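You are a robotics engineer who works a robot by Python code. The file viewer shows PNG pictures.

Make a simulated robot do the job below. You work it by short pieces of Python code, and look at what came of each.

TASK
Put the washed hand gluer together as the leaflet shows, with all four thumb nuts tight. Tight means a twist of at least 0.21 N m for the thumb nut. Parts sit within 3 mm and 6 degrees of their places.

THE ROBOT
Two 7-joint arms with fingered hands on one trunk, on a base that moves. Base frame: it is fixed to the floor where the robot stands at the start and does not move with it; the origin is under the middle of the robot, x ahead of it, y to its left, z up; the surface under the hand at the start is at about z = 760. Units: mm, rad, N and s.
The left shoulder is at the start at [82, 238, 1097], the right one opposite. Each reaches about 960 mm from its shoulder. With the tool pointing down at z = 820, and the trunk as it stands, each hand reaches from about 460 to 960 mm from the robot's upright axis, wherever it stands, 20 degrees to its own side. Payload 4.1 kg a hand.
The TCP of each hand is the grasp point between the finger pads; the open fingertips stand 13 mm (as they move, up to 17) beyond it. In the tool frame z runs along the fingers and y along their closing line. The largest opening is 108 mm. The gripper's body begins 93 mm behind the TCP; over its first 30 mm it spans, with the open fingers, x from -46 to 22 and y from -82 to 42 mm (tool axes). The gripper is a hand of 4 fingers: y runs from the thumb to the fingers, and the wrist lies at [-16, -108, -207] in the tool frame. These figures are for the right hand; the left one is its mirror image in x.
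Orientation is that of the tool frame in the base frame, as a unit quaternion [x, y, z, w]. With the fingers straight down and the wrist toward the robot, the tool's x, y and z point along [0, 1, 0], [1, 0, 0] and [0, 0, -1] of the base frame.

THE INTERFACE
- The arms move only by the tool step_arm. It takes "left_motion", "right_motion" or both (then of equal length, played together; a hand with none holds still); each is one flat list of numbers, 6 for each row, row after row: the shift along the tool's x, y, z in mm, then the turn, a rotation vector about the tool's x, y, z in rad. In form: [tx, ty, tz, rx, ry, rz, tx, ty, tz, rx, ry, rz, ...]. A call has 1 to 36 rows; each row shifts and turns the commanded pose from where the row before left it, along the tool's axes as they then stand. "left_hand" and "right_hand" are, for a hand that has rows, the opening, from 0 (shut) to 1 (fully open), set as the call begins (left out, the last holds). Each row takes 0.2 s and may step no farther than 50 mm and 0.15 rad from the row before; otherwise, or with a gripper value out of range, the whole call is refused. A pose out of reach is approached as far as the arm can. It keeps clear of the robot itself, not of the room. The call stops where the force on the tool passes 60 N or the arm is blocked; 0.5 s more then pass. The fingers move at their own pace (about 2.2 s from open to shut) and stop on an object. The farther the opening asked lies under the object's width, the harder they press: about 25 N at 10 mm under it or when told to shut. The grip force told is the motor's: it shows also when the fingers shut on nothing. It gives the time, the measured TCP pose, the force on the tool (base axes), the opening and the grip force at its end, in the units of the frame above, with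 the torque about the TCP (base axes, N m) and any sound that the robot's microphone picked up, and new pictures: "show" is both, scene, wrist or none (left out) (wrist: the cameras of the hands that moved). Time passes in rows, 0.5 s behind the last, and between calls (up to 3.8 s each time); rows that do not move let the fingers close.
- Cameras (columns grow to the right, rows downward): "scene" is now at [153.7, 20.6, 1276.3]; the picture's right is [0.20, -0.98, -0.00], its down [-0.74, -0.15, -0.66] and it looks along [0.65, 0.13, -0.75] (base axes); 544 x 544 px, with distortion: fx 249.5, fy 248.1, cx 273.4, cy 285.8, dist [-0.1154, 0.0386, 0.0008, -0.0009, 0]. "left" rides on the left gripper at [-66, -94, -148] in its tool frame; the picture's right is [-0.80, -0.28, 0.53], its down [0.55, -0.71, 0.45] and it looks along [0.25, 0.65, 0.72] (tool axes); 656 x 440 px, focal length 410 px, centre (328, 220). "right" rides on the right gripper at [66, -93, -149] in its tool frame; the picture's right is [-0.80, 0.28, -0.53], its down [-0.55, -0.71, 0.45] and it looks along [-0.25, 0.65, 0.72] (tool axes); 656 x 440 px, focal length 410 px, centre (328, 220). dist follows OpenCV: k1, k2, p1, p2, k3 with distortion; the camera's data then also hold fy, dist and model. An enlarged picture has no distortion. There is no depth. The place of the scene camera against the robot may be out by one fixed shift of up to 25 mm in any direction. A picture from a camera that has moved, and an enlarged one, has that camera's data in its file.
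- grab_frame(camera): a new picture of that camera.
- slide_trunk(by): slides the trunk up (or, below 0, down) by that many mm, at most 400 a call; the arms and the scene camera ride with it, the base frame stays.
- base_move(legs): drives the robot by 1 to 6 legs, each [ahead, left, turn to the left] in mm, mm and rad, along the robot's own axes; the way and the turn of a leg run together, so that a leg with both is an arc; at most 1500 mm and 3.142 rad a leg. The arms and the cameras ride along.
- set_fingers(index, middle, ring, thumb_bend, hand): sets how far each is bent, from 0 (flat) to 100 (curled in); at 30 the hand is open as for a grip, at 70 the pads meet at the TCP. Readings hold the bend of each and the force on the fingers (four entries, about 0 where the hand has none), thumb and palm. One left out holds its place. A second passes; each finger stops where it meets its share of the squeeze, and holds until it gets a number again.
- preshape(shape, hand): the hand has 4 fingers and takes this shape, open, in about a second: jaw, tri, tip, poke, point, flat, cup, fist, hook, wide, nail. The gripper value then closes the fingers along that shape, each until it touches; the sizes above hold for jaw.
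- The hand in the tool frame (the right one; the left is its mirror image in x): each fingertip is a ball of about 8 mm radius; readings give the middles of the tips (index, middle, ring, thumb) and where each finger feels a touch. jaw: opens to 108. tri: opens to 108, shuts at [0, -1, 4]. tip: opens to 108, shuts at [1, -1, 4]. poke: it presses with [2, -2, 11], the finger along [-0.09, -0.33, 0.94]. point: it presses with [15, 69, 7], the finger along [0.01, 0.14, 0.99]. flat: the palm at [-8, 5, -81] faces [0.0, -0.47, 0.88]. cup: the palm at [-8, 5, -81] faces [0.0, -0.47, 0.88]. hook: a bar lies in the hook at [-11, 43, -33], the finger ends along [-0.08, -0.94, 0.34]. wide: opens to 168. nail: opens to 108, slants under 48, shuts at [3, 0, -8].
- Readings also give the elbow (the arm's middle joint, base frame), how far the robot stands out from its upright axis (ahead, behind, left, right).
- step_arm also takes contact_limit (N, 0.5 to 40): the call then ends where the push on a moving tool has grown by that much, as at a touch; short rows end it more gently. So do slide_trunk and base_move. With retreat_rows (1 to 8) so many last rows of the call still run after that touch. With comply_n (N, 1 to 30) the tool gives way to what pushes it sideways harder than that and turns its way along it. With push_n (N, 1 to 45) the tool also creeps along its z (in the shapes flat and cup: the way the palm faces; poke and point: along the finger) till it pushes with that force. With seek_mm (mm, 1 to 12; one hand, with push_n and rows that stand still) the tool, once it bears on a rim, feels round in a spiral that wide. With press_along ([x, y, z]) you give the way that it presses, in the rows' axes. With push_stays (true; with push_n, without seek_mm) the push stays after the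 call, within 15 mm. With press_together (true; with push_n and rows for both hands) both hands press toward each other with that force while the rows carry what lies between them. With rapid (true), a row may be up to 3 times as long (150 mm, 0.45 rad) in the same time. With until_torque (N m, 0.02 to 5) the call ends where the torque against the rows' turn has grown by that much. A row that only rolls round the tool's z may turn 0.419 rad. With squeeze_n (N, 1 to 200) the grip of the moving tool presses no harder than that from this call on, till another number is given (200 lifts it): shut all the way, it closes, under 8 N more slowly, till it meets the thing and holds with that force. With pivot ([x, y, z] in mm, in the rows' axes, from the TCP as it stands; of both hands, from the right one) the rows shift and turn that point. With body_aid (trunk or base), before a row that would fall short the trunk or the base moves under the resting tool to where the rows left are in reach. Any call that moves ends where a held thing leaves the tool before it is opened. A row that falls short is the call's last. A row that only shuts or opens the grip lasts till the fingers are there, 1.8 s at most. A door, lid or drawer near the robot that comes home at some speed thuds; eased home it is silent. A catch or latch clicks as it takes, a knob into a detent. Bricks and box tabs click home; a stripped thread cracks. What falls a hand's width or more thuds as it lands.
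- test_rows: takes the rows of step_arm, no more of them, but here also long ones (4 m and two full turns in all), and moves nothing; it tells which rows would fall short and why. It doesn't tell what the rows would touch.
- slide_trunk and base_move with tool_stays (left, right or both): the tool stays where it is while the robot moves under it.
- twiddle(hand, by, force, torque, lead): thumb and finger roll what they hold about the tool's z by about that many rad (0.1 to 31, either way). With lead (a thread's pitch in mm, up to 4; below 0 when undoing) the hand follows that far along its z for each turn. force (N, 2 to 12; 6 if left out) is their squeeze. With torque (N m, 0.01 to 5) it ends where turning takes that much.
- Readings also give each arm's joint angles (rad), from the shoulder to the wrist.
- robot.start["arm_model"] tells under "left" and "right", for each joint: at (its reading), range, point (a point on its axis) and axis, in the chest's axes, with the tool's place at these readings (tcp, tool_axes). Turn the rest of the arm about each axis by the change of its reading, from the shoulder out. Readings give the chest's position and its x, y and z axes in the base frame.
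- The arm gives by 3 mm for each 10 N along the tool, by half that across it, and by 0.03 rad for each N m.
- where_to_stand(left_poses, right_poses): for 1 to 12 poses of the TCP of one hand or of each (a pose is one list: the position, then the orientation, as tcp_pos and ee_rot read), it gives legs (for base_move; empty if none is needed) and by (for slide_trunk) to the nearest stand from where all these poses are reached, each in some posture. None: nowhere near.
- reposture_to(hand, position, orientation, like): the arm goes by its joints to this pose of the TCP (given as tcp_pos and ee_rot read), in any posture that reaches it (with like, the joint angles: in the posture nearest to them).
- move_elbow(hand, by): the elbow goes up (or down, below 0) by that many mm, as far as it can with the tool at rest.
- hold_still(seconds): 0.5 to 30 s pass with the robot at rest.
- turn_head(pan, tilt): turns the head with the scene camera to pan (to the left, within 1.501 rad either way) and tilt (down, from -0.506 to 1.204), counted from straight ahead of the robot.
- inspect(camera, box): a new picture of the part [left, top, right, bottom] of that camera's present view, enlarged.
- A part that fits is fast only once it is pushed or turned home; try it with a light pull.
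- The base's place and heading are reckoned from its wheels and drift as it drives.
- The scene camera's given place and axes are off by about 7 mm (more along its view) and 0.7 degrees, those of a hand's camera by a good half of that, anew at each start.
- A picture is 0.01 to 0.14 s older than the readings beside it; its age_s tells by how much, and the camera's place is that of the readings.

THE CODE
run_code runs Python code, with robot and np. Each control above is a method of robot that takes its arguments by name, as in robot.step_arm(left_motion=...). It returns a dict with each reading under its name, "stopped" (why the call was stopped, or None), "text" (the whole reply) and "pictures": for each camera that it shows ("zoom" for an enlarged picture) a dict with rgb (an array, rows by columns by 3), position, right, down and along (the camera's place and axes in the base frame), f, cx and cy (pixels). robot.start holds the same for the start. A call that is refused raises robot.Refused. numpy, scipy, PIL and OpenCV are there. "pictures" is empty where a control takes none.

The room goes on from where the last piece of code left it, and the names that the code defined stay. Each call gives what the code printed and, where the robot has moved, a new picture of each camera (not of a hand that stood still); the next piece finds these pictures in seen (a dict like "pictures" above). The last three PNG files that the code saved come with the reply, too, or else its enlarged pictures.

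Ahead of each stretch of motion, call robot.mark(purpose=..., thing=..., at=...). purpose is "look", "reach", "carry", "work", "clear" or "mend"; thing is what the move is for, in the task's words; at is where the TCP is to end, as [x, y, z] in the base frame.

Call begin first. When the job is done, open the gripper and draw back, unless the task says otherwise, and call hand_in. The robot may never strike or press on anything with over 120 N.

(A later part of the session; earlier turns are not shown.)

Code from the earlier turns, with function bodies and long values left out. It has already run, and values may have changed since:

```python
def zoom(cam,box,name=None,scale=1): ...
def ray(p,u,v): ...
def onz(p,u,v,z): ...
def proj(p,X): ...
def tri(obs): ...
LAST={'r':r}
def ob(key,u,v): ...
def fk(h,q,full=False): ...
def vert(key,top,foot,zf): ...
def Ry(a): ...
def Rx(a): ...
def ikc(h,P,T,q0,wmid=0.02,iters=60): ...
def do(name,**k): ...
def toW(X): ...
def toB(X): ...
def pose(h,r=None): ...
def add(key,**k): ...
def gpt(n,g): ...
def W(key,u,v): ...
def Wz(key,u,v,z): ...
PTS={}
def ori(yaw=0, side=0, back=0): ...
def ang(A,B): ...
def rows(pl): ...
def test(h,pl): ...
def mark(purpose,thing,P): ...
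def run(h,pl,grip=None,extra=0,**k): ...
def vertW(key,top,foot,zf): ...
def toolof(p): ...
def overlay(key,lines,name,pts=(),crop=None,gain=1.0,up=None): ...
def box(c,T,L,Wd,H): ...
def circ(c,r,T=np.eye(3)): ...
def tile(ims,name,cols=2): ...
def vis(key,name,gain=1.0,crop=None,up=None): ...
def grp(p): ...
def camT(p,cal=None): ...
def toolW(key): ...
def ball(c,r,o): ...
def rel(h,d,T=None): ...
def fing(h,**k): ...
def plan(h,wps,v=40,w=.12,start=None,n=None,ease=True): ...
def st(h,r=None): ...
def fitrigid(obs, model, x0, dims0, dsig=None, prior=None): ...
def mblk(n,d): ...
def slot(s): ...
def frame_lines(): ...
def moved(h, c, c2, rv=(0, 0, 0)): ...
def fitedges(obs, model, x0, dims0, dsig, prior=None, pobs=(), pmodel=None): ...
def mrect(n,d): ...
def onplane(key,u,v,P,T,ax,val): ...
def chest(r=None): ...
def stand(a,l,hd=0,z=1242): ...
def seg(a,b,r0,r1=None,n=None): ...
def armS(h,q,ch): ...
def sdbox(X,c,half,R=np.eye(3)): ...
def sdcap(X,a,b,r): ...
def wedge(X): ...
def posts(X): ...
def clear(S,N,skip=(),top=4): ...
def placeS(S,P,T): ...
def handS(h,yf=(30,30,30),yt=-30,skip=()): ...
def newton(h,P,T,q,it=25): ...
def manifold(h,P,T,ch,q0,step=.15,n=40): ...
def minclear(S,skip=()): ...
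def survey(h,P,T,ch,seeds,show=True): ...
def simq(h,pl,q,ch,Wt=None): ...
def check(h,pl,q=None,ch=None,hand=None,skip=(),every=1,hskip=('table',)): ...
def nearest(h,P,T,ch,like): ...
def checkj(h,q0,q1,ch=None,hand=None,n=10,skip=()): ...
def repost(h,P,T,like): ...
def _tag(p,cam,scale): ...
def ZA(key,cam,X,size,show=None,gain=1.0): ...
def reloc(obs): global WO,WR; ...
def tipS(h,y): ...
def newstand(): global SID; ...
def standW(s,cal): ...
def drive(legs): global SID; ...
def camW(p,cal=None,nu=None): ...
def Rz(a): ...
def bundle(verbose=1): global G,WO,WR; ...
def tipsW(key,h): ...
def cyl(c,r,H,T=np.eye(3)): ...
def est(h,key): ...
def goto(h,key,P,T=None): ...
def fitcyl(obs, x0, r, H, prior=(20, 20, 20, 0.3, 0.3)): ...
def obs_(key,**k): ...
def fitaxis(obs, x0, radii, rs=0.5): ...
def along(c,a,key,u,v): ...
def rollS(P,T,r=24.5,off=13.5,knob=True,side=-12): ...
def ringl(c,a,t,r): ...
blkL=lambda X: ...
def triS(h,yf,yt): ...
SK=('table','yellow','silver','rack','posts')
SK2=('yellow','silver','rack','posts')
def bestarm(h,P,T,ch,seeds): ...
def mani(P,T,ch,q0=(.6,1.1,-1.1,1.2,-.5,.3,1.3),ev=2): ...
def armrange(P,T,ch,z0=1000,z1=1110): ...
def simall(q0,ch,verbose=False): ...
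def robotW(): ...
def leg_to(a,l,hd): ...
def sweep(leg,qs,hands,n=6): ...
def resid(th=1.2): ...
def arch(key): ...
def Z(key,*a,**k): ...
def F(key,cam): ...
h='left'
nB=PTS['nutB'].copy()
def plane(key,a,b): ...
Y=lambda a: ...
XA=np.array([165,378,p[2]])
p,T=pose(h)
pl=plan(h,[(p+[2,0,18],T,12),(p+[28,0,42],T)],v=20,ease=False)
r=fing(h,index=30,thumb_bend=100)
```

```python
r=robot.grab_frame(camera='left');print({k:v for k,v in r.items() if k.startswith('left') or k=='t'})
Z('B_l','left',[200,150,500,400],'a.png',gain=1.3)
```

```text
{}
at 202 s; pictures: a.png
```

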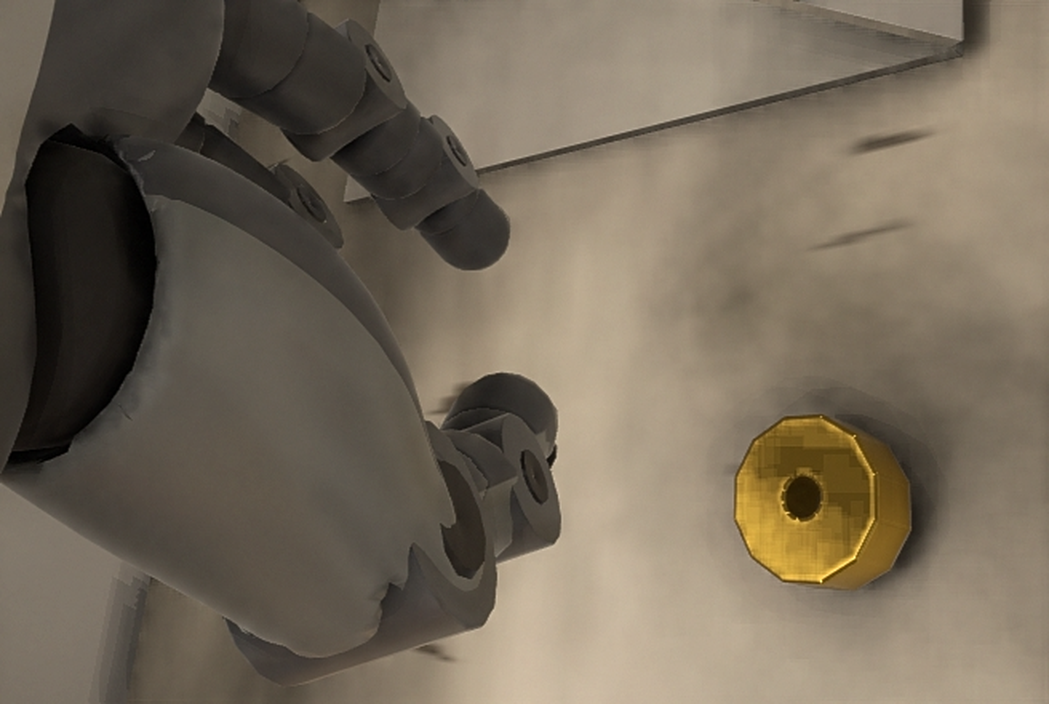

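```python
P_,T_=toolW('B_l');tl=lambda X:T_.T@(X-P_)
for nm,a,b in[('ip disc',(497,680),(535,477)),('thumb ball',(583,644),(503,425)),('index ball',(803,598),(472,228)),('idx dip',(827,595),(455,148)),('idx pip',(820,549),(378,62))]:
    X,e=tri([W('B_s',*a),W('B_l',*b)]);print(nm,tl(X),e)
print(tri([W('B_s',574,870),W('B_l',802,498)]));PTS['nutAn']=tri([W('B_s',574,870),W('B_l',802,498)])[0]
def fingS(yi,zi,yt,zt):
    S,N=tipS('left',yi);N=np.array(N);S=S.copy();m=N=='index';S[m,0]-=7*np.clip((S[m,2]+85)/89,0,1)
    S=S[N!='thumb'];N=list(N[N!='thumb']);ip=(-4,yt-22,zt-9);mc=(-2,-35,-45)
    ex=np.array(seg((0,-30,-98),mc,19,15)+seg(mc,ip,13,10.5)+seg(ip,(-4,yt,zt),10,8))
    return np.r_[S,ex],N+['thumb']*len(ex)
ch=chest();p,T=pose(h)
for yc,zc,bk in[(23.5,0,14.6),(30,-3,17),(40,-5,20),(55,4,14)]:
  for yw,sd in[(-88,-16),(-85,-18),(-88,-19),(-91,-19),(-85,-21)]:
    TB=ori(yw,sd,bk);PB=np.r_[nB[:2],770]-TB@[-5.5,yc,zc]
    pl=plan(h,[((270,376,825),ori(-72,-16,2)),((330,345,812),ori(-84,-16,2)),((360,280,797),ori(-90,-16,3)),((368,200,788),ori((yw-90)/2,sd,bk*.7)),(PB+[0,12,18],TB),(PB,TB)],v=35)
    Q=simq(h,pl,LAST['r']['left_joint angles'],ch);Hb,HbN=fingS(yc+25,5,yc-25,zc-6)
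    print((yc,bk,yw,sd),min(clear(*armS(h,qq,ch)[:2],SK2,1)[0] for qq in Q[-7:]),clear(*armS(h,Q[-1],ch)[:2],SK2,2),min(clear(placeS(Hb,P,T),HbN,SK,1)[0] for P,T in pl[-7:]),'elz',round(armS(h,Q[-1],ch)[0][5,2]))
```

```text
ip disc [ -9.38 -18.74 -15.71] [0.15143263362187467, 0.15143263362178655]
thumb ball [-1.71  0.37 -0.62] [0.1965162099659054, 0.19651620996587194]
index ball [-6.22 46.23  8.  ] [0.04197344393260237, 0.04197344393258663]
idx dip [-15.19  48.91  -9.46] [0.29811248649038197, 0.2981124864903928]
idx pip [-17.58  47.99 -36.67] [0.29450259564367326, 0.29450259564366643]
(array([168.8 , 382.98, 770.02]), [0.20219268779706706, 0.2021926877971696])
(23.5, 14.6, -88, -16) (20, 'fore', 'leaflet') [(20, 'fore', 'leaflet'), (26, 'wrist', 'wall')] (4, np.str_('curled'), 'wall') elz 1082
(23.5, 14.6, -85, -18) (13, 'wrist', 'leaflet') [(15, 'fore', 'leaflet'), (25, 'wrist', 'leaflet')] (7, np.str_('curled'), 'wall') elz 1081
(23.5, 14.6, -88, -19) (16, 'wrist', 'leaflet') [(18, 'fore', 'leaflet'), (31, 'wrist', 'leaflet')] (6, np.str_('curled'), 'wall') elz 1079
(23.5, 14.6, -91, -19) (20, 'wrist', 'leaflet') [(21, 'fore', 'leaflet'), (25, 'wrist', 'wall')] (6, np.str_('curled'), 'wall') elz 1079
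(23.5, 14.6, -85, -21) (6, 'wrist', 'leaflet') [(11, 'fore', 'leaflet'), (19, 'wrist', 'leaflet')] (9, np.str_('cam'), 'leaflet') elz 1076
(30, 17, -88, -16) (20, 'wrist', 'sill') [(22, 'wrist', 'wall'), (28, 'fore', 'leaflet')] (3, np.str_('curled'), 'wall') elz 1070
(30, 17, -85, -18) (20, 'wrist', 'leaflet') [(23, 'fore', 'leaflet'), (34, 'wrist', 'leaflet')] (5, np.str_('curled'), 'wall') elz 1068
(30, 17, -88, -19) (20, 'wrist', 'sill') [(26, 'fore', 'leaflet'), (30, 'wrist', 'wall')] (5, np.str_('curled'), 'wall') elz 1067
(30, 17, -91, -19) (20, 'wrist', 'sill') [(20, 'wrist', 'wall'), (29, 'fore', 'leaflet')] (4, np.str_('curled'), 'wall') elz 1067
(30, 17, -85, -21) (14, 'wrist', 'leaflet') [(19, 'fore', 'leaflet'), (27, 'wrist', 'leaflet')] (8, np.str_('curled'), 'wall') elz 1063
(40, 20, -88, -16) (18, 'wrist', 'wall') [(18, 'wrist', 'wall'), (38, 'fore', 'leaflet')] (1, np.str_('curled'), 'wall') elz 1057
(40, 20, -85, -18) (21, 'wrist', 'sill') [(34, 'fore', 'leaflet'), (34, 'wrist', 'wall')] (4, np.str_('curled'), 'wall') elz 1054
(40, 20, -88, -19) (21, 'wrist', 'sill') [(25, 'wrist', 'wall'), (36, 'fore', 'leaflet')] (3, np.str_('curled'), 'wall') elz 1054
(40, 20, -91, -19) (14, 'wrist', 'wall') [(14, 'wrist', 'wall'), (40, 'fore', 'leaflet')] (1, np.str_('curled'), 'wall') elz 1055
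(40, 20, -85, -21) (21, 'wrist', 'sill') [(30, 'fore', 'leaflet'), (38, 'wrist', 'leaflet')] (6, np.str_('curled'), 'wall') elz 1049
(55, 14, -88, -16) (21, 'wrist', 'sill') [(26, 'wrist', 'wall'), (38, 'wrist', 'leaflet')] (4, np.str_('curled'), 'wall') elz 1084
(55, 14, -85, -18) (15, 'wrist', 'leaflet') [(24, 'wrist', 'leaflet'), (35, 'fore', 'leaflet')] (8, np.str_('curled'), 'wall') elz 1083
(55, 14, -88, -19) (20, 'wrist', 'leaflet') [(31, 'wrist', 'leaflet'), (35, 'wrist', 'wall')] (6, np.str_('curled'), 'wall') elz 1081
(55, 14, -91, -19) (22, 'wrist', 'sill') [(24, 'wrist', 'wall'), (41, 'wrist', 'leaflet')] (4, np.str_('curled'), 'wall') elz 1080
(55, 14, -85, -21) (8, 'wrist', 'leaflet') [(17, 'wrist', 'leaflet'), (32, 'fore', 'leaflet')] (10, np.str_('curled'), 'wall') elz 1078
at 202 s; pictures: none, as the robot has not moved
```

```python
TB=ori(-88,-19.5,15);PB=np.r_[nB[:2],770]-TB@[-5.5,26,0]
pl=plan(h,[((270,376,825),ori(-72,-16,2)),((330,345,812),ori(-84,-16,2)),((360,280,797),ori(-90,-16.5,3.5)),((368,205,788),ori(-90,-17.5,11),20)],v=35)
Hb,HbN=fingS(50,5,0,-6);Q=check(h,pl,hand=(Hb,HbN),every=2)
r=run(h,pl)
print(r['left_bend'],r['left_fingertips'])
Z('B_l2','left',[220,100,520,301],'a.png',gain=1.8)
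```

```text
0 [193. 379. 817.] [-0.17  1.62 -0.78  2.01 -0.34 -0.28  1.34] lim4 0.50 el [ -53.  671. 1232.] (78, 'wrist', 'pages') (16, np.str_('index'), 'leaflet') 
2 [238. 378. 824.] [ 0.02  1.63 -0.89  1.86 -0.27 -0.06  1.23] lim4 0.65 el [ -32.  659. 1234.] (45, 'wrist', 'pages') (25, np.str_('index'), 'leaflet') 
4 [305. 364. 820.] [ 0.4   1.54 -1.18  1.56 -0.3   0.27  1.15] lim4 0.95 el [  12.  625. 1215.] (37, 'wrist', 'pages') (41, np.str_('palm'), 'leaflet') 
6 [349. 315. 804.] [ 0.59  1.38 -1.29  1.31 -0.37  0.47  1.13] lim2 1.19 el [  52.  579. 1176.] (29, 'wrist', 'sill') (31, np.str_('curled'), 'wall') 
8 [362. 266. 795.] [ 0.65  1.27 -1.3   1.22 -0.38  0.51  1.11] lim4 1.18 el [  69.  549. 1152.] (24, 'wrist', 'sill') (19, np.str_('curled'), 'wall') 
10 [367. 227. 790.] [ 0.65  1.2  -1.26  1.17 -0.35  0.52  1.06] lim4 1.14 el [  75.  530. 1130.] (31, 'wrist', 'sill') (15, np.str_('curled'), 'wall') 
12 [368. 205. 788.] [ 0.65  1.16 -1.24  1.15 -0.33  0.52  1.04] lim4 1.12 el [  77.  520. 1119.] (33, 'wrist', 'leaflet') (15, np.str_('curled'), 'wall') 
left t 204.8 P [369.96 204.62 788.  ] F [0.33 0.73 0.9 ] M [ 0.01 -0.    0.02] w 28.1 grip 0.0 ff [0.0, 0.0, 0.0, 0.1, 0.0, 0.1]
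   q [0.66, 1.164, -1.257, 1.166, -0.323, 0.506, 1.031] elbow [  77.82  521.53 1123.7 ] chest z 1236.3
   err [ 1.96 -0.38  0.  ] rot deg [ 0.37 -0.19  0.06]
    ["left joints allow a turn about the tool's z of: [4.538, -4.538]"]
[30.0, 93.0, 95.0, 99.0] [[-9.3, 61.1, 4.4], [9.0, -2.8, -51.4], [26.9, -8.3, -60.6], [-10.8, 34.7, -30.1]]
at 205 s; pictures: scene, left, a.png
```

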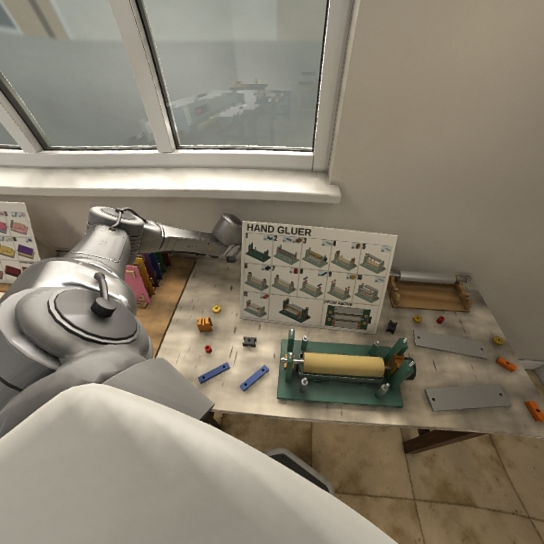

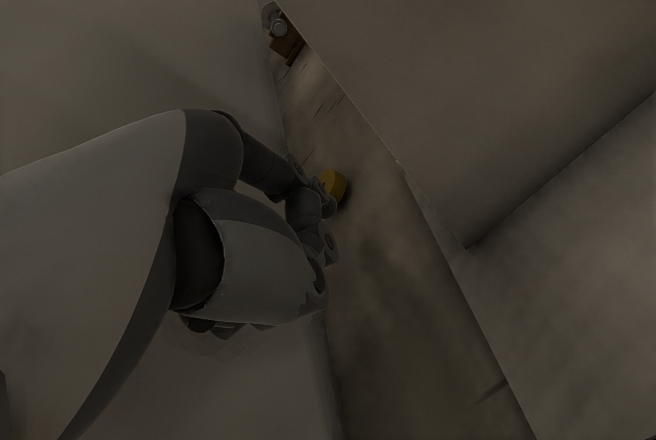

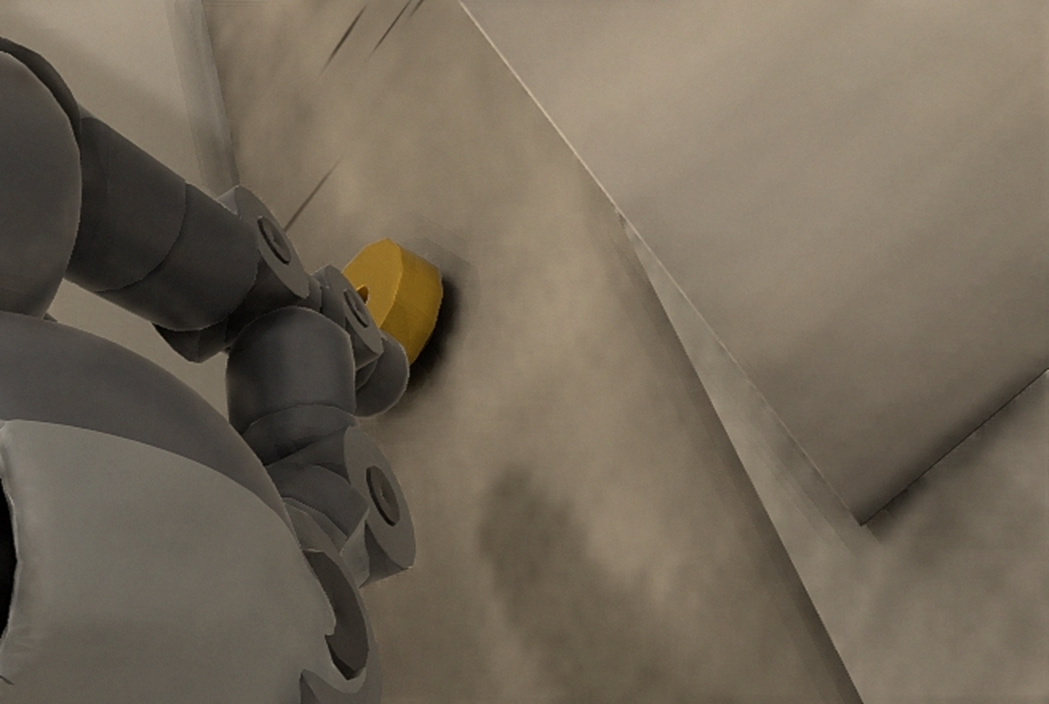

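```python
add('B_l2',wedgeL=(861,524))
r=fing(h,index=31,thumb_bend=81)
TB=ori(-88,-19.5,13);PB=np.r_[nB[:2],770]-TB@[-6.5,32,0]
pl=plan(h,[(PB+[-2,30,21],TB,15),(PB+[0,6,19],TB,10)],v=15)
Hb,HbN=fingS(60,5,8,-4);Q=check(h,pl,hand=(Hb,HbN),every=2)
r=run(h,pl)
print(r['left_bend'],r['left_fingertips'])
Z('B_l3','left',[220,120,520,321],'a.png',gain=1.8)
```

```text
left t 206.0 P [369.91 204.76 787.8 ] F [ 0.49  0.11 -1.2 ] M [ 0.03  0.01 -0.01] w 28.6 grip 0.1 ff [0.1, 0.0, 0.1, 0.0, 0.1, 0.0]
   q [0.66, 1.164, -1.257, 1.166, -0.323, 0.506, 1.031] elbow [  77.82  521.53 1123.7 ] chest z 1236.3
   bend [32.0, 93.0, 95.0, 83.0] tips [[-8.2, 56.3, 5.6], [8.9, -4.0, -50.9], [26.9, -8.3, -60.6], [-6.4, 18.4, -13.9]]
0 [370. 205. 788.] [ 0.66  1.16 -1.26  1.17 -0.32  0.51  1.03] lim4 1.13 el [  78.  519. 1122.] (30, 'wrist', 'leaflet') (13, np.str_('curled'), 'wall') 
2 [373. 187. 788.] [ 0.67  1.14 -1.26  1.16 -0.32  0.48  1.04] lim4 1.12 el [  82.  510. 1117.] (22, 'wrist', 'leaflet') (11, np.str_('curled'), 'wall') 
4 [376. 160. 787.] [ 0.69  1.09 -1.25  1.15 -0.32  0.44  1.04] lim4 1.12 el [  85.  496. 1108.] (15, 'wrist', 'leaflet') (8, np.str_('curled'), 'wall') 
6 [378. 141. 785.] [ 0.71  1.06 -1.26  1.14 -0.33  0.42  1.05] lim4 1.10 el [  90.  484. 1104.] (16, 'wrist', 'leaflet') (6, np.str_('curled'), 'wall') 
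8 [379. 131. 784.] [ 0.72  1.05 -1.28  1.13 -0.33  0.41  1.06] lim4 1.09 el [  93.  477. 1102.] (17, 'wrist', 'leaflet') (6, np.str_('curled'), 'wall') 
left t 208.1 P [379.13 129.82 785.5 ] F [ 0.25 -0.66 -0.3 ] M [-0.05 -0.04 -0.01] w 24.3 grip 0.0 ff [0.0, 0.0, 0.0, 0.0, 0.0, 0.1]
   q [0.721, 1.044, -1.269, 1.122, -0.33, 0.419, 1.054] elbow [  92.28  476.74 1102.4 ] chest z 1236.3
   err [ 0.36 -1.62  1.12] rot deg [-0.12  0.28 -0.21]
    ["left joints allow a turn about the tool's z of: [4.538, -4.189]"]
[34.0, 93.0, 95.0, 83.0] [[-8.4, 52.0, 6.3], [8.9, -4.0, -50.9], [26.9, -8.3, -60.6], [-7.4, 17.9, -13.6]]
at 208 s; pictures: scene, left, a.png
```

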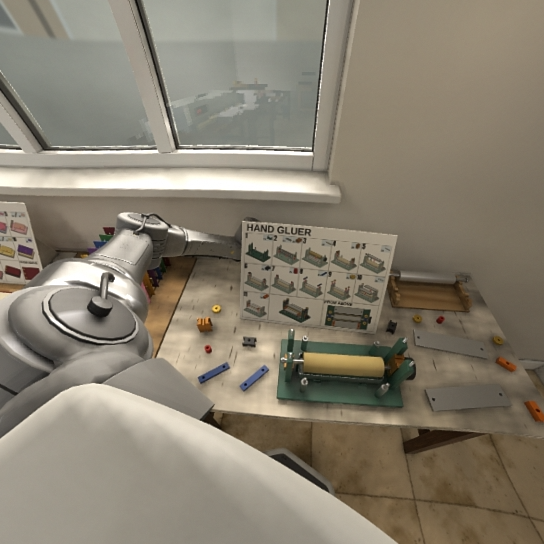

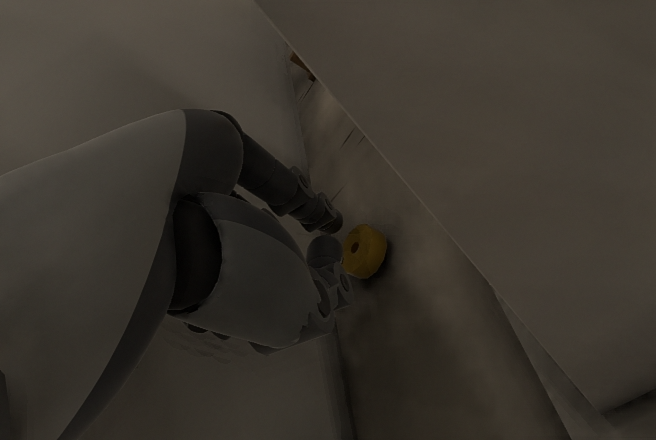

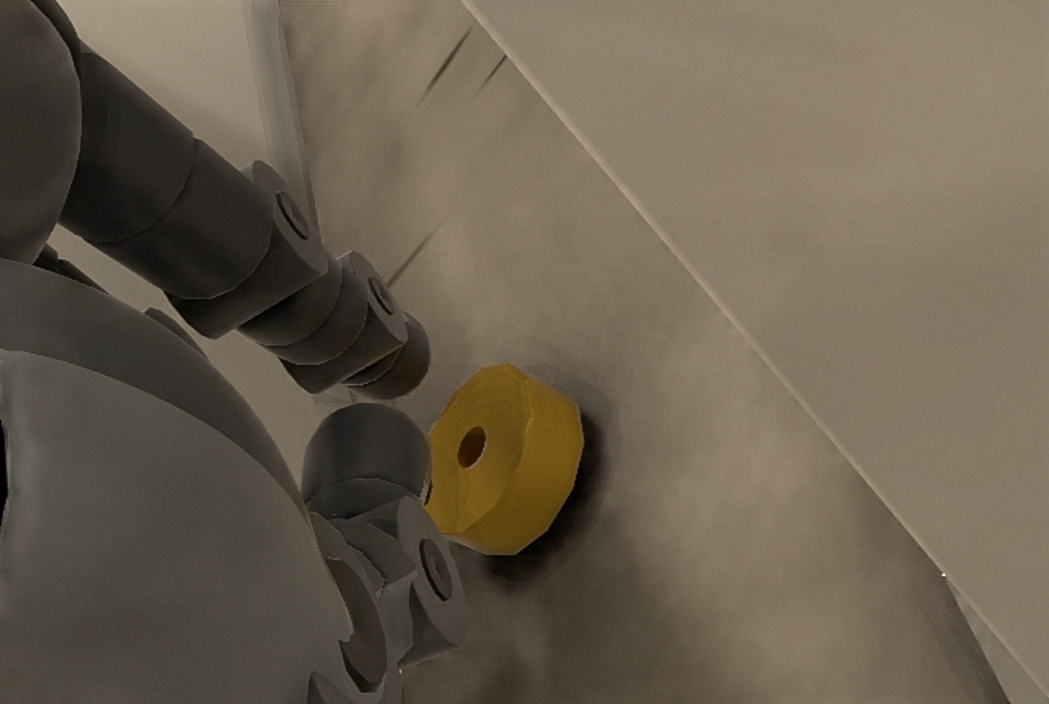

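```python
r=fing(h,index=28,thumb_bend=73)
Z('B_l4','left',[220,150,520,351],'a.png',gain=1.8)
print(tipsW('B_l4',h),Wz('B_l3',471,447,773.9),toolW('B_l4')[0],pose(h)[0])
```

```text
left t 209.2 P [379.01 129.33 785.4 ] F [-0.44 -0.24  0.  ] M [ 0.03 -0.01  0.  ] w 39.8 grip 0.1 ff [0.0, 0.0, 0.1, 0.0, 0.0, 0.0]
   q [0.721, 1.044, -1.269, 1.122, -0.33, 0.419, 1.054] elbow [  92.28  476.74 1102.4 ] chest z 1236.3
   bend [31.0, 93.0, 95.0, 74.0] tips [[-7.5, 58.6, 3.7], [8.9, -4.0, -50.9], [26.9, -8.3, -60.6], [-4.7, 4.8, -6.0]]
[array([371.09,  70.93, 790.04]), array([371.22, 144.35, 832.21]), array([385.23, 151.26, 846.09]), array([372.67, 125.62, 788.33])] [371.39  93.49 773.9 ] [379.25 129.17 783.31] [379.01 129.33 785.4 ]
at 209 s; pictures: scene, left, a.png
```

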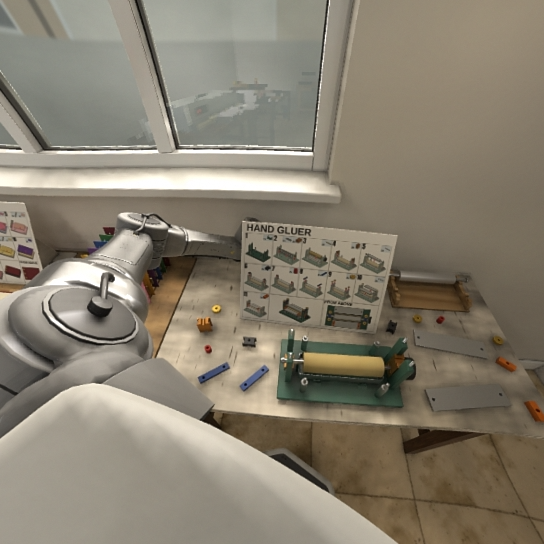

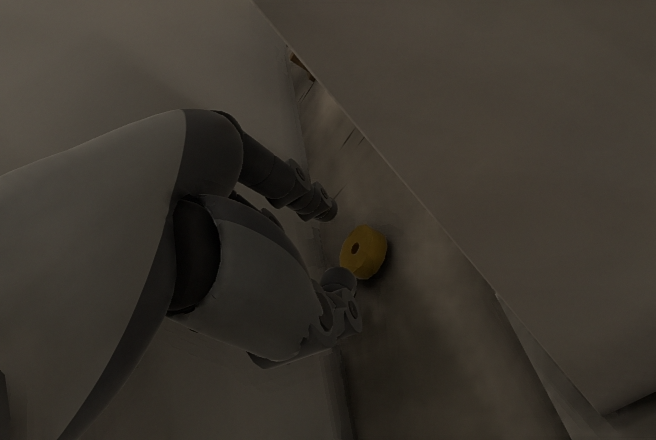

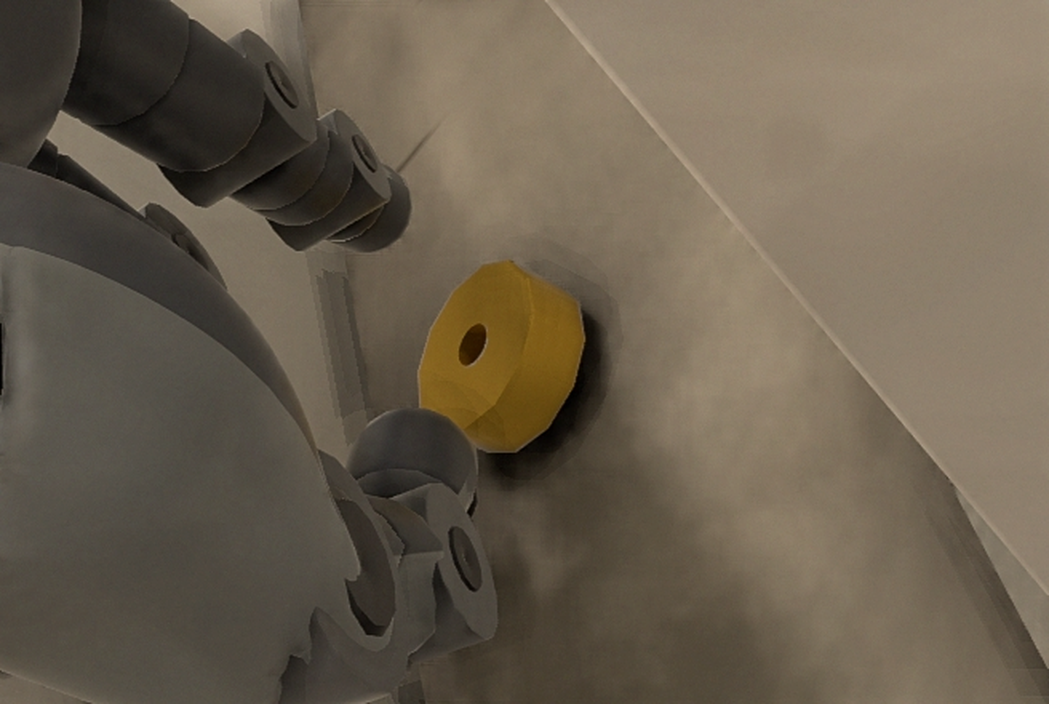

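```python
p,T=pose(h);tp=np.array(LAST['r']['left_fingertips'][3]);cth=(p+toolW('B_l4')[0])/2+T@tp
T2=T@Rx(np.radians(-1.5));Pt=lambda z:p+(np.array([372.3,121,z])-T2@tp)-(cth-T@tp)
pl=plan(h,[(Pt(780),T2,5),(Pt(770.6),T2,3)],v=5,ease=False)
Q=check(h,pl,hand=fingS(59,4,5,-6),every=9)
r=run(h,pl,contact_limit=2)
Z('B_l5','left',[240,180,480,341],'a.png',gain=1.8);print(tipsW('B_l5',h),r['left_fingertips'])
```

```text
0 [379. 129. 785.] [ 0.72  1.04 -1.27  1.12 -0.33  0.42  1.05] lim4 1.09 el [  92.  476. 1101.] (18, 'wrist', 'leaflet') (5, np.str_('curled'), 'wall') 
6 [379. 124. 767.] [ 0.69  0.99 -1.23  1.06 -0.3   0.45  0.99] lim4 1.02 el [  87.  467. 1081.] (24, 'fore', 'leaflet') (6, np.str_('curled'), 'wall') 
left t 210.8 P [377.05 125.49 766.3 ] F [ 0.15  0.81 -0.2 ] M [-0.03 -0.02 -0.02] w 38.0 grip 0.1 ff [0.1, 0.0, 0.0, 0.0, 0.0, 0.1]
   q [0.684, 0.993, -1.227, 1.068, -0.305, 0.445, 0.991] elbow [  87.    471.89 1082.3 ] chest z 1236.3
   err [-1.77  1.06 -0.26] rot deg [ 0.24  0.25 -0.05]
    ["left joints allow a turn about the tool's z of: [4.538, -4.189]"]
[array([370.78,  69.05, 771.81]), array([371.01, 142.37, 814.44]), array([385.07, 149.5 , 828.16]), array([372.33, 122.59, 771.02])] [[-7.8, 57.0, 5.6], [8.9, -4.0, -50.9], [26.9, -8.3, -60.6], [-4.7, 4.8, -6.0]]
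at 211 s; pictures: scene, left, a.png
```

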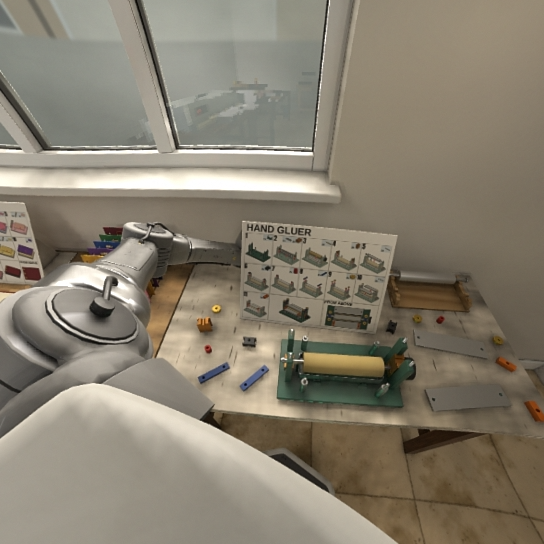

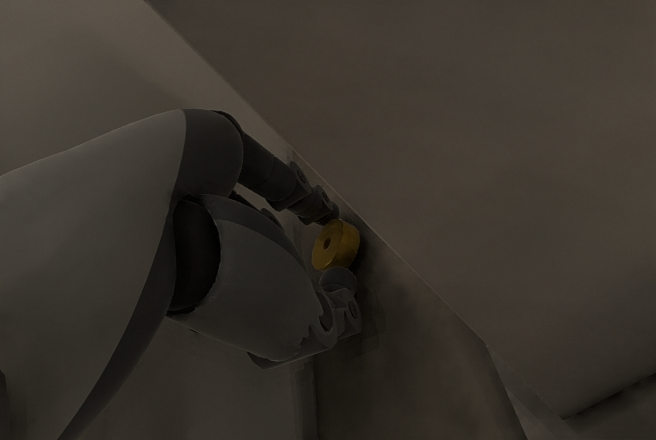

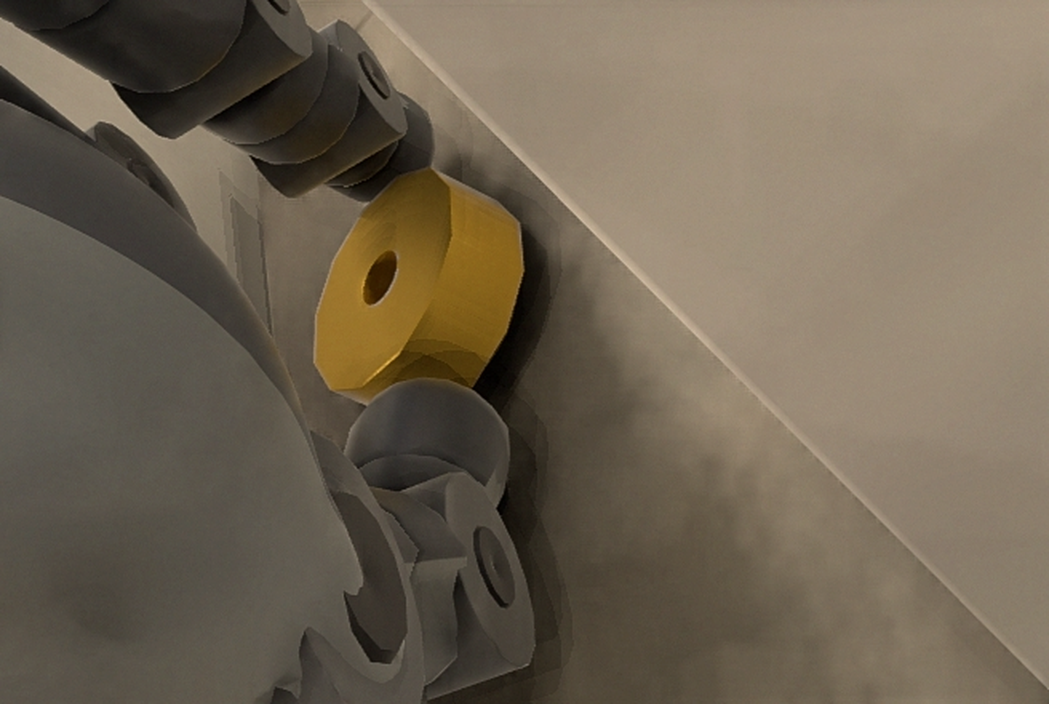

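```python
r=fing(h,index=53)
Z('B_l6','left',[240,180,480,341],'a.png',gain=1.8);print(tipsW('B_l6',h))
```

```text
left t 212.1 P [377.05 125.49 766.7 ] F [-0.86  0.28  2.  ] M [-0.05  0.02 -0.02] w 33.3 grip 0.7 ff [0.4, 0.0, 0.1, 0.0, 1.4, 0.0]
   q [0.684, 0.995, -1.227, 1.068, -0.305, 0.445, 0.991] elbow [  87.24  470.24 1081.6 ] chest z 1236.3
   left_touch [[-12.1, 40.8, -1.6], None, None, [-8.5, 6.4, 5.8]]
   bend [34.0, 93.0, 95.0, 75.0] tips [[-12.4, 51.2, 7.1], [8.9, -4.0, -50.9], [26.9, -8.3, -60.6], [-3.9, 4.8, -5.8]]
[array([366.17,  74.83, 767.83]), array([369.92, 143.11, 814.61]), array([383.96, 150.27, 828.33]), array([372.11, 123.25, 771.3 ])]
at 212 s; pictures: scene, left, a.png
```

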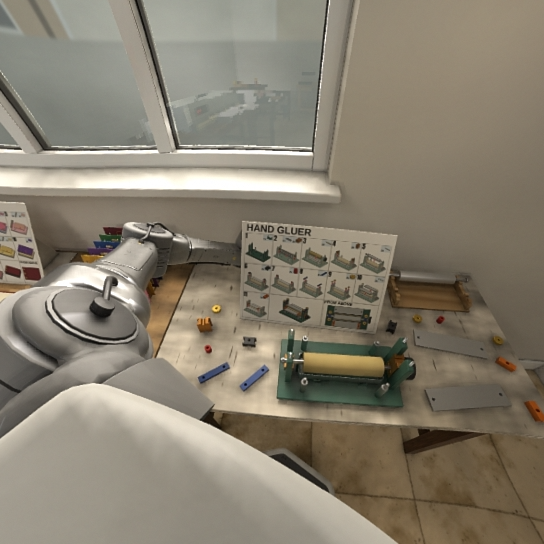

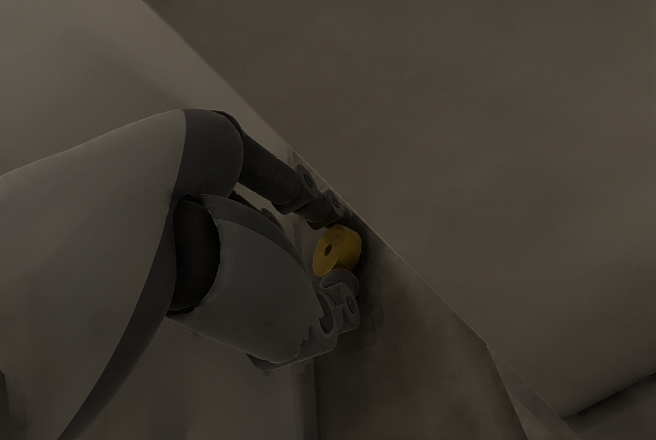

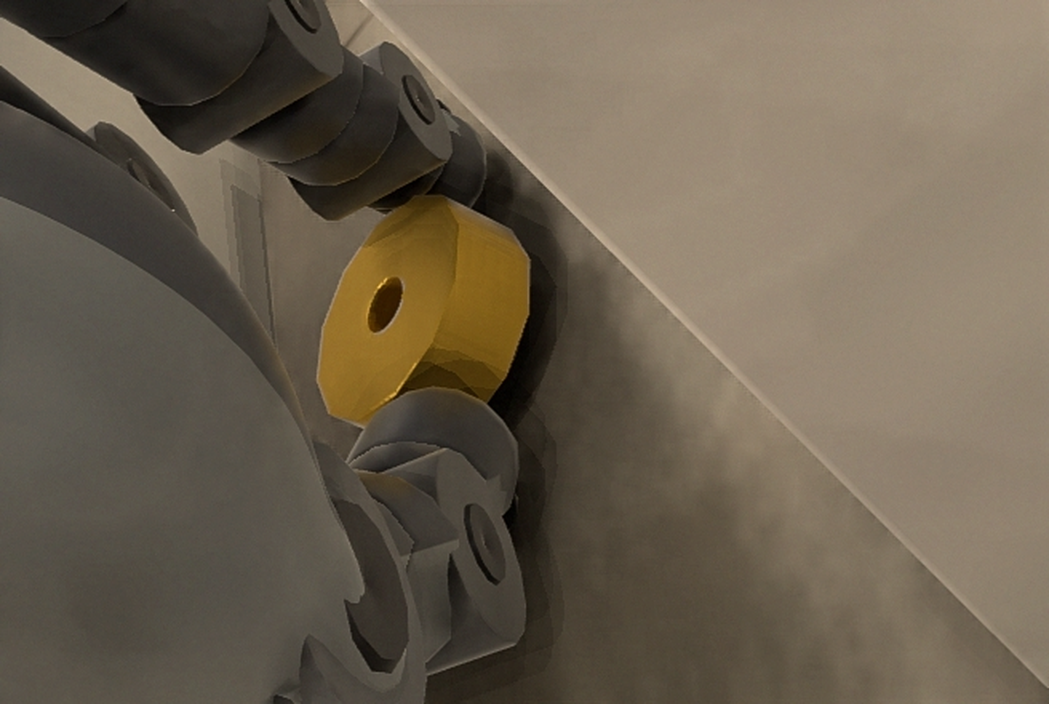

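```python
p,T=pose(h)
r=run(h,[(p,T),(p+[1.2,0,.9],T)],extra=5)
print(r['left_bend'],r['left_fingertips'])
Z('B_l6','left',[240,180,480,341],'a.png',gain=1.8);print(tipsW('B_l6',h))
```

```text
left t 213.6 P [378.53 122.95 771.2 ] F [-1.42 -2.87  6.1 ] M [-0.01  0.05  0.  ] w 37.8 grip 3.1 ff [0.0, 0.0, 0.0, 0.0, 7.0, 0.1]
   q [0.691, 0.997, -1.229, 1.07, -0.305, 0.447, 0.997] elbow [  87.58  469.54 1086.6 ] chest z 1237.1
   left_touch [None, None, None, [-7.5, -0.7, 9.4]]
   err [ 0.28 -2.54  3.6 ] rot deg [-0.28 -0.15  0.09]
    ["left joints allow a turn about the tool's z of: [4.538, -4.189]"]
[34.0, 93.0, 95.0, 74.0] [[-13.3, 51.0, 6.9], [8.9, -4.0, -50.9], [26.9, -8.3, -60.6], [-3.3, 0.2, -1.3]]
[array([365.76,  71.24, 772.87]), array([370.37, 139.36, 819.74]), array([384.39, 146.53, 833.46]), array([374.85, 122.84, 771.43])]
at 214 s; pictures: scene, left, a.png
```

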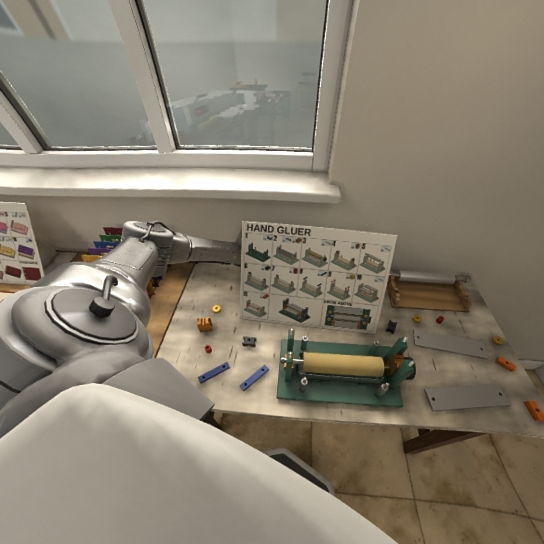

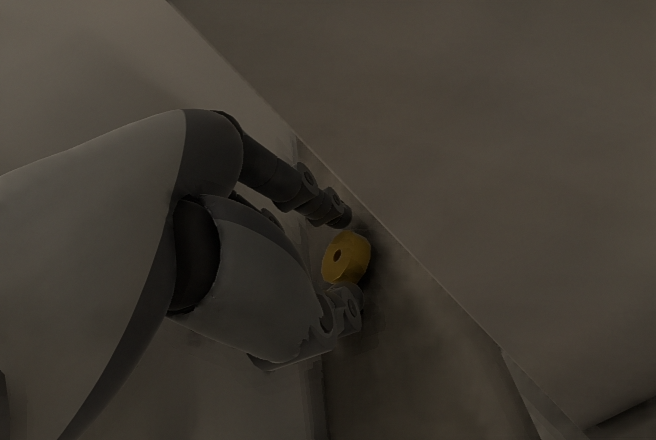

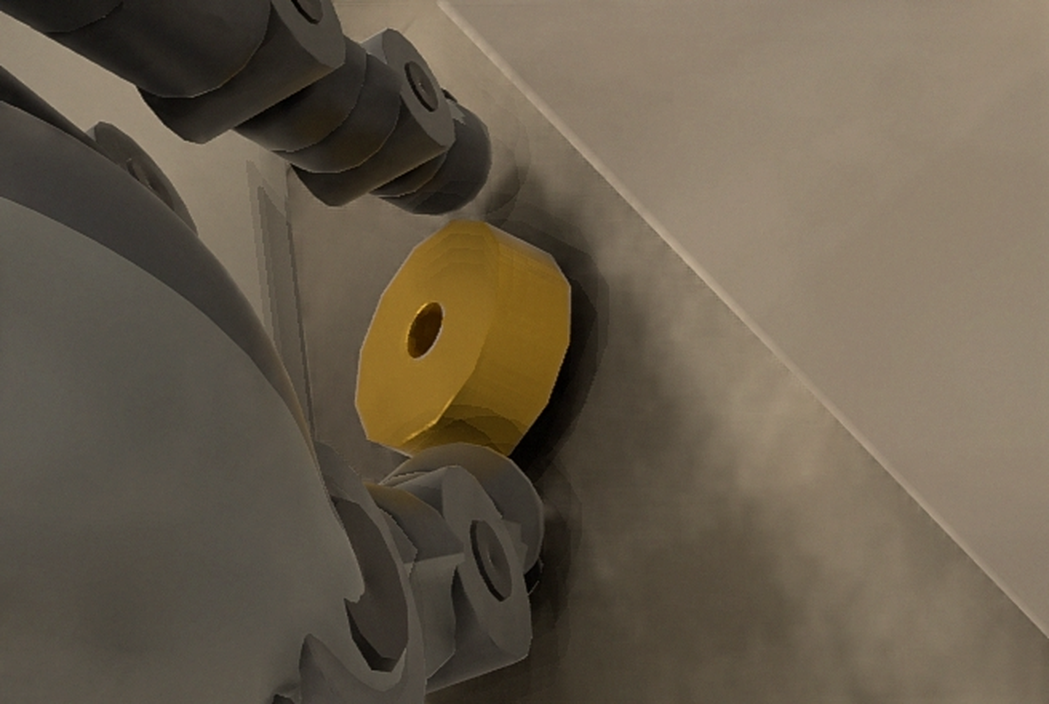

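```python
mark('mend','thumb nut',pose(h)[0])
r=fing(h,index=55,thumb_bend=78)
Z('B_l6','left',[240,180,480,341],'a.png',gain=1.8);print(tipsW('B_l6',h))
```

```text
left t 214.9 P [378.07 127.01 766.6 ] F [-0.76  0.02  0.4 ] M [-0.02 -0.02  0.01] w 28.4 grip 0.8 ff [0.9, 0.0, 0.0, 0.0, 0.7, 0.1]
   q [0.688, 0.993, -1.229, 1.065, -0.305, 0.447, 0.993] elbow [  89.43  470.23 1083.  ] chest z 1236.8
   left_touch [[-9.6, 41.1, -0.4], None, None, [-6.1, 15.2, -2.1]]
   bend [35.0, 93.0, 95.0, 80.0] tips [[-9.8, 50.1, 6.9], [8.9, -4.0, -50.9], [26.9, -8.3, -60.6], [-4.3, 8.4, -4.4]]
[array([369.86,  75.1 , 769.39]), array([371.3 , 142.12, 815.48]), array([385.37, 149.25, 829.19]), array([373.33, 118.46, 771.59])]
at 215 s; pictures: scene, left, a.png
```

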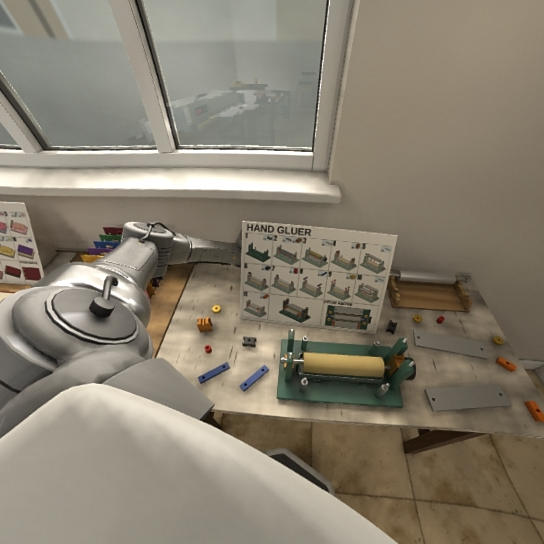

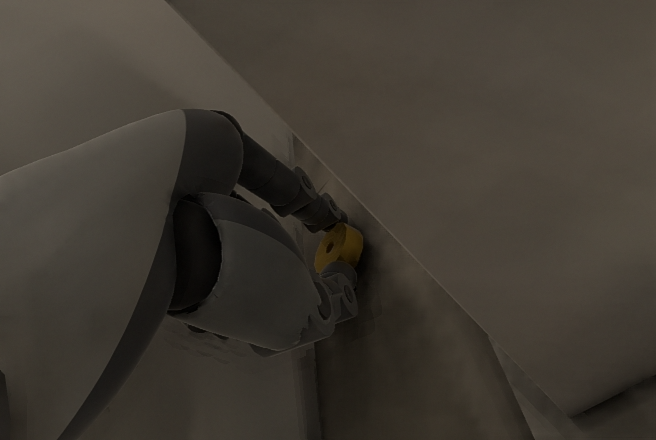

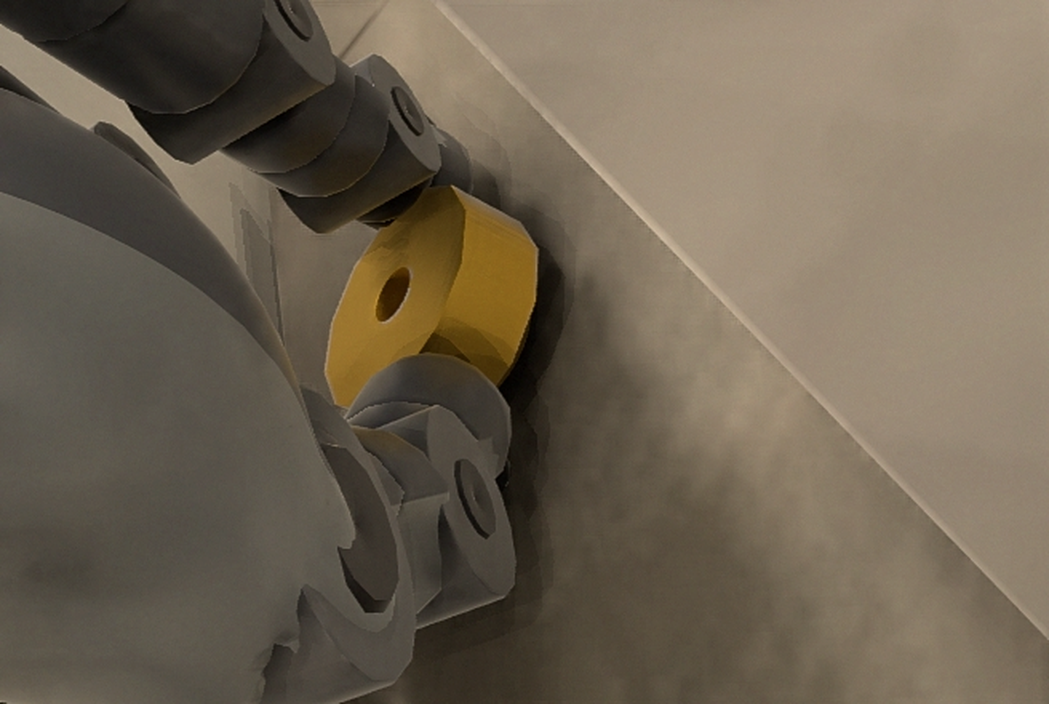

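```python
p,T=pose(h)
mark('carry','thumb nut',p+[-4,95,.8])
pl=plan(h,[(p+[-4,95,.8],T)],v=12)
r=run(h,[(p,T)]*2+pl)
print(r['left_bend'],r['left_fingertips'])
Z('B_l7','left',[240,180,480,341],'a.png',gain=1.8);print(tipsW('B_l7',h))
```

```text
STOPPED: stopped in row 2 (left hand): the held thing left the tool; the commanded pose is now the measured one
left t 215.6 P [378.07 127.01 766.9 ] F [ 0.23 -0.22  0.6 ] M [-0.03  0.    0.01] w 28.0 grip 1.3 ff [1.3, 0.1, 0.1, 0.1, 1.4, 0.1]
   q [0.688, 0.995, -1.229, 1.065, -0.305, 0.447, 0.993] elbow [  89.43  470.23 1083.  ] chest z 1236.9
   left_touch [[-9.5, 39.9, 0.6], None, None, [-6.0, 14.2, -2.1]]
   err [  4.  -95.   -0.5] rot deg [ 0.  0. -0.]
    ["left joints allow a turn about the tool's z of: [4.538, -4.189]", 'stopped in row 2 (left hand): the held thing left the tool; the commanded pose is now the measured one']
[36.0, 93.0, 95.0, 78.0] [[-10.8, 47.6, 7.0], [8.9, -4.0, -50.9], [26.9, -8.3, -60.6], [-4.7, 6.7, -3.5]]
[array([369.01,  77.47, 768.88]), array([371.23, 142.15, 815.94]), array([385.29, 149.29, 829.65]), array([373.25, 119.88, 770.71])]
at 216 s; pictures: scene, a.png
```

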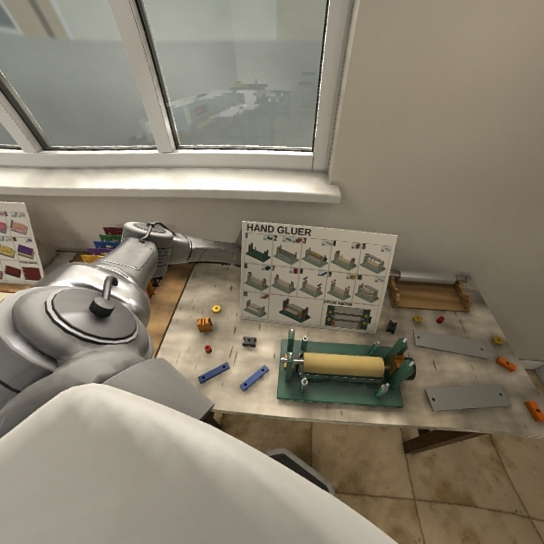

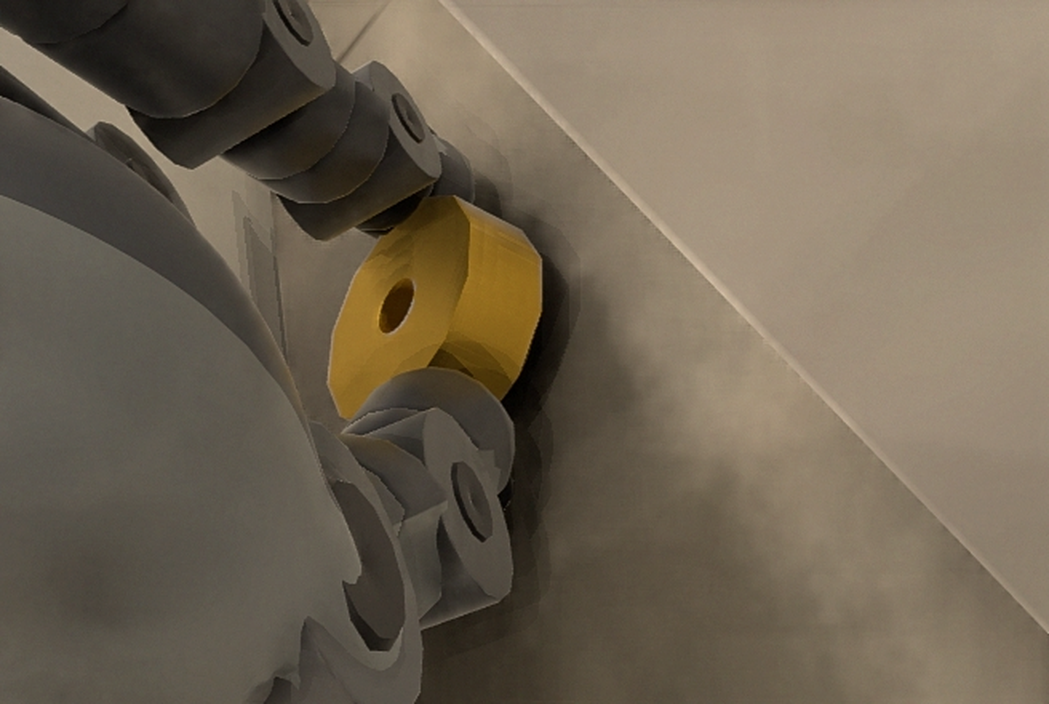

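```python
p,T=pose(h)
pl=plan(h,[(p+[-4,95,1],T)],v=12)
r=run(h,pl)
print(r['left_bend'],r['left_fingertips'])
Z('B_l7','left',[240,180,480,341],'a.png',gain=1.8);print(tipsW('B_l7',h))
```

```text
left t 218.1 P [373.76 220.47 768.  ] F [ 0.17 -1.07  2.  ] M [-0.04 -0.01  0.  ] w 25.2 grip 2.6 ff [2.6, 0.0, 0.0, 0.0, 2.3, 0.1]
   q [0.546, 1.112, -1.127, 1.096, -0.258, 0.555, 0.887] elbow [  63.67  525.44 1089.9 ] chest z 1236.9
   left_touch [[-9.6, 44.3, 4.1], None, None, [-7.2, 19.1, -3.8]]
   err [-0.31 -1.54  0.1 ] rot deg [-0.13  0.04  0.09]
    ["left joints allow a turn about the tool's z of: [4.363, -4.538]"]
[35.0, 93.0, 95.0, 90.0] [[-10.6, 51.2, 6.8], [8.9, -4.0, -50.9], [26.9, -8.3, -60.6], [-5.2, 13.5, -5.7]]
[array([364.23, 168.22, 770.86]), array([366.41, 236.41, 816.71]), array([380.46, 243.59, 830.41]), array([366.97, 208.  , 774.99])]
at 218 s; pictures: scene, left, a.png
```

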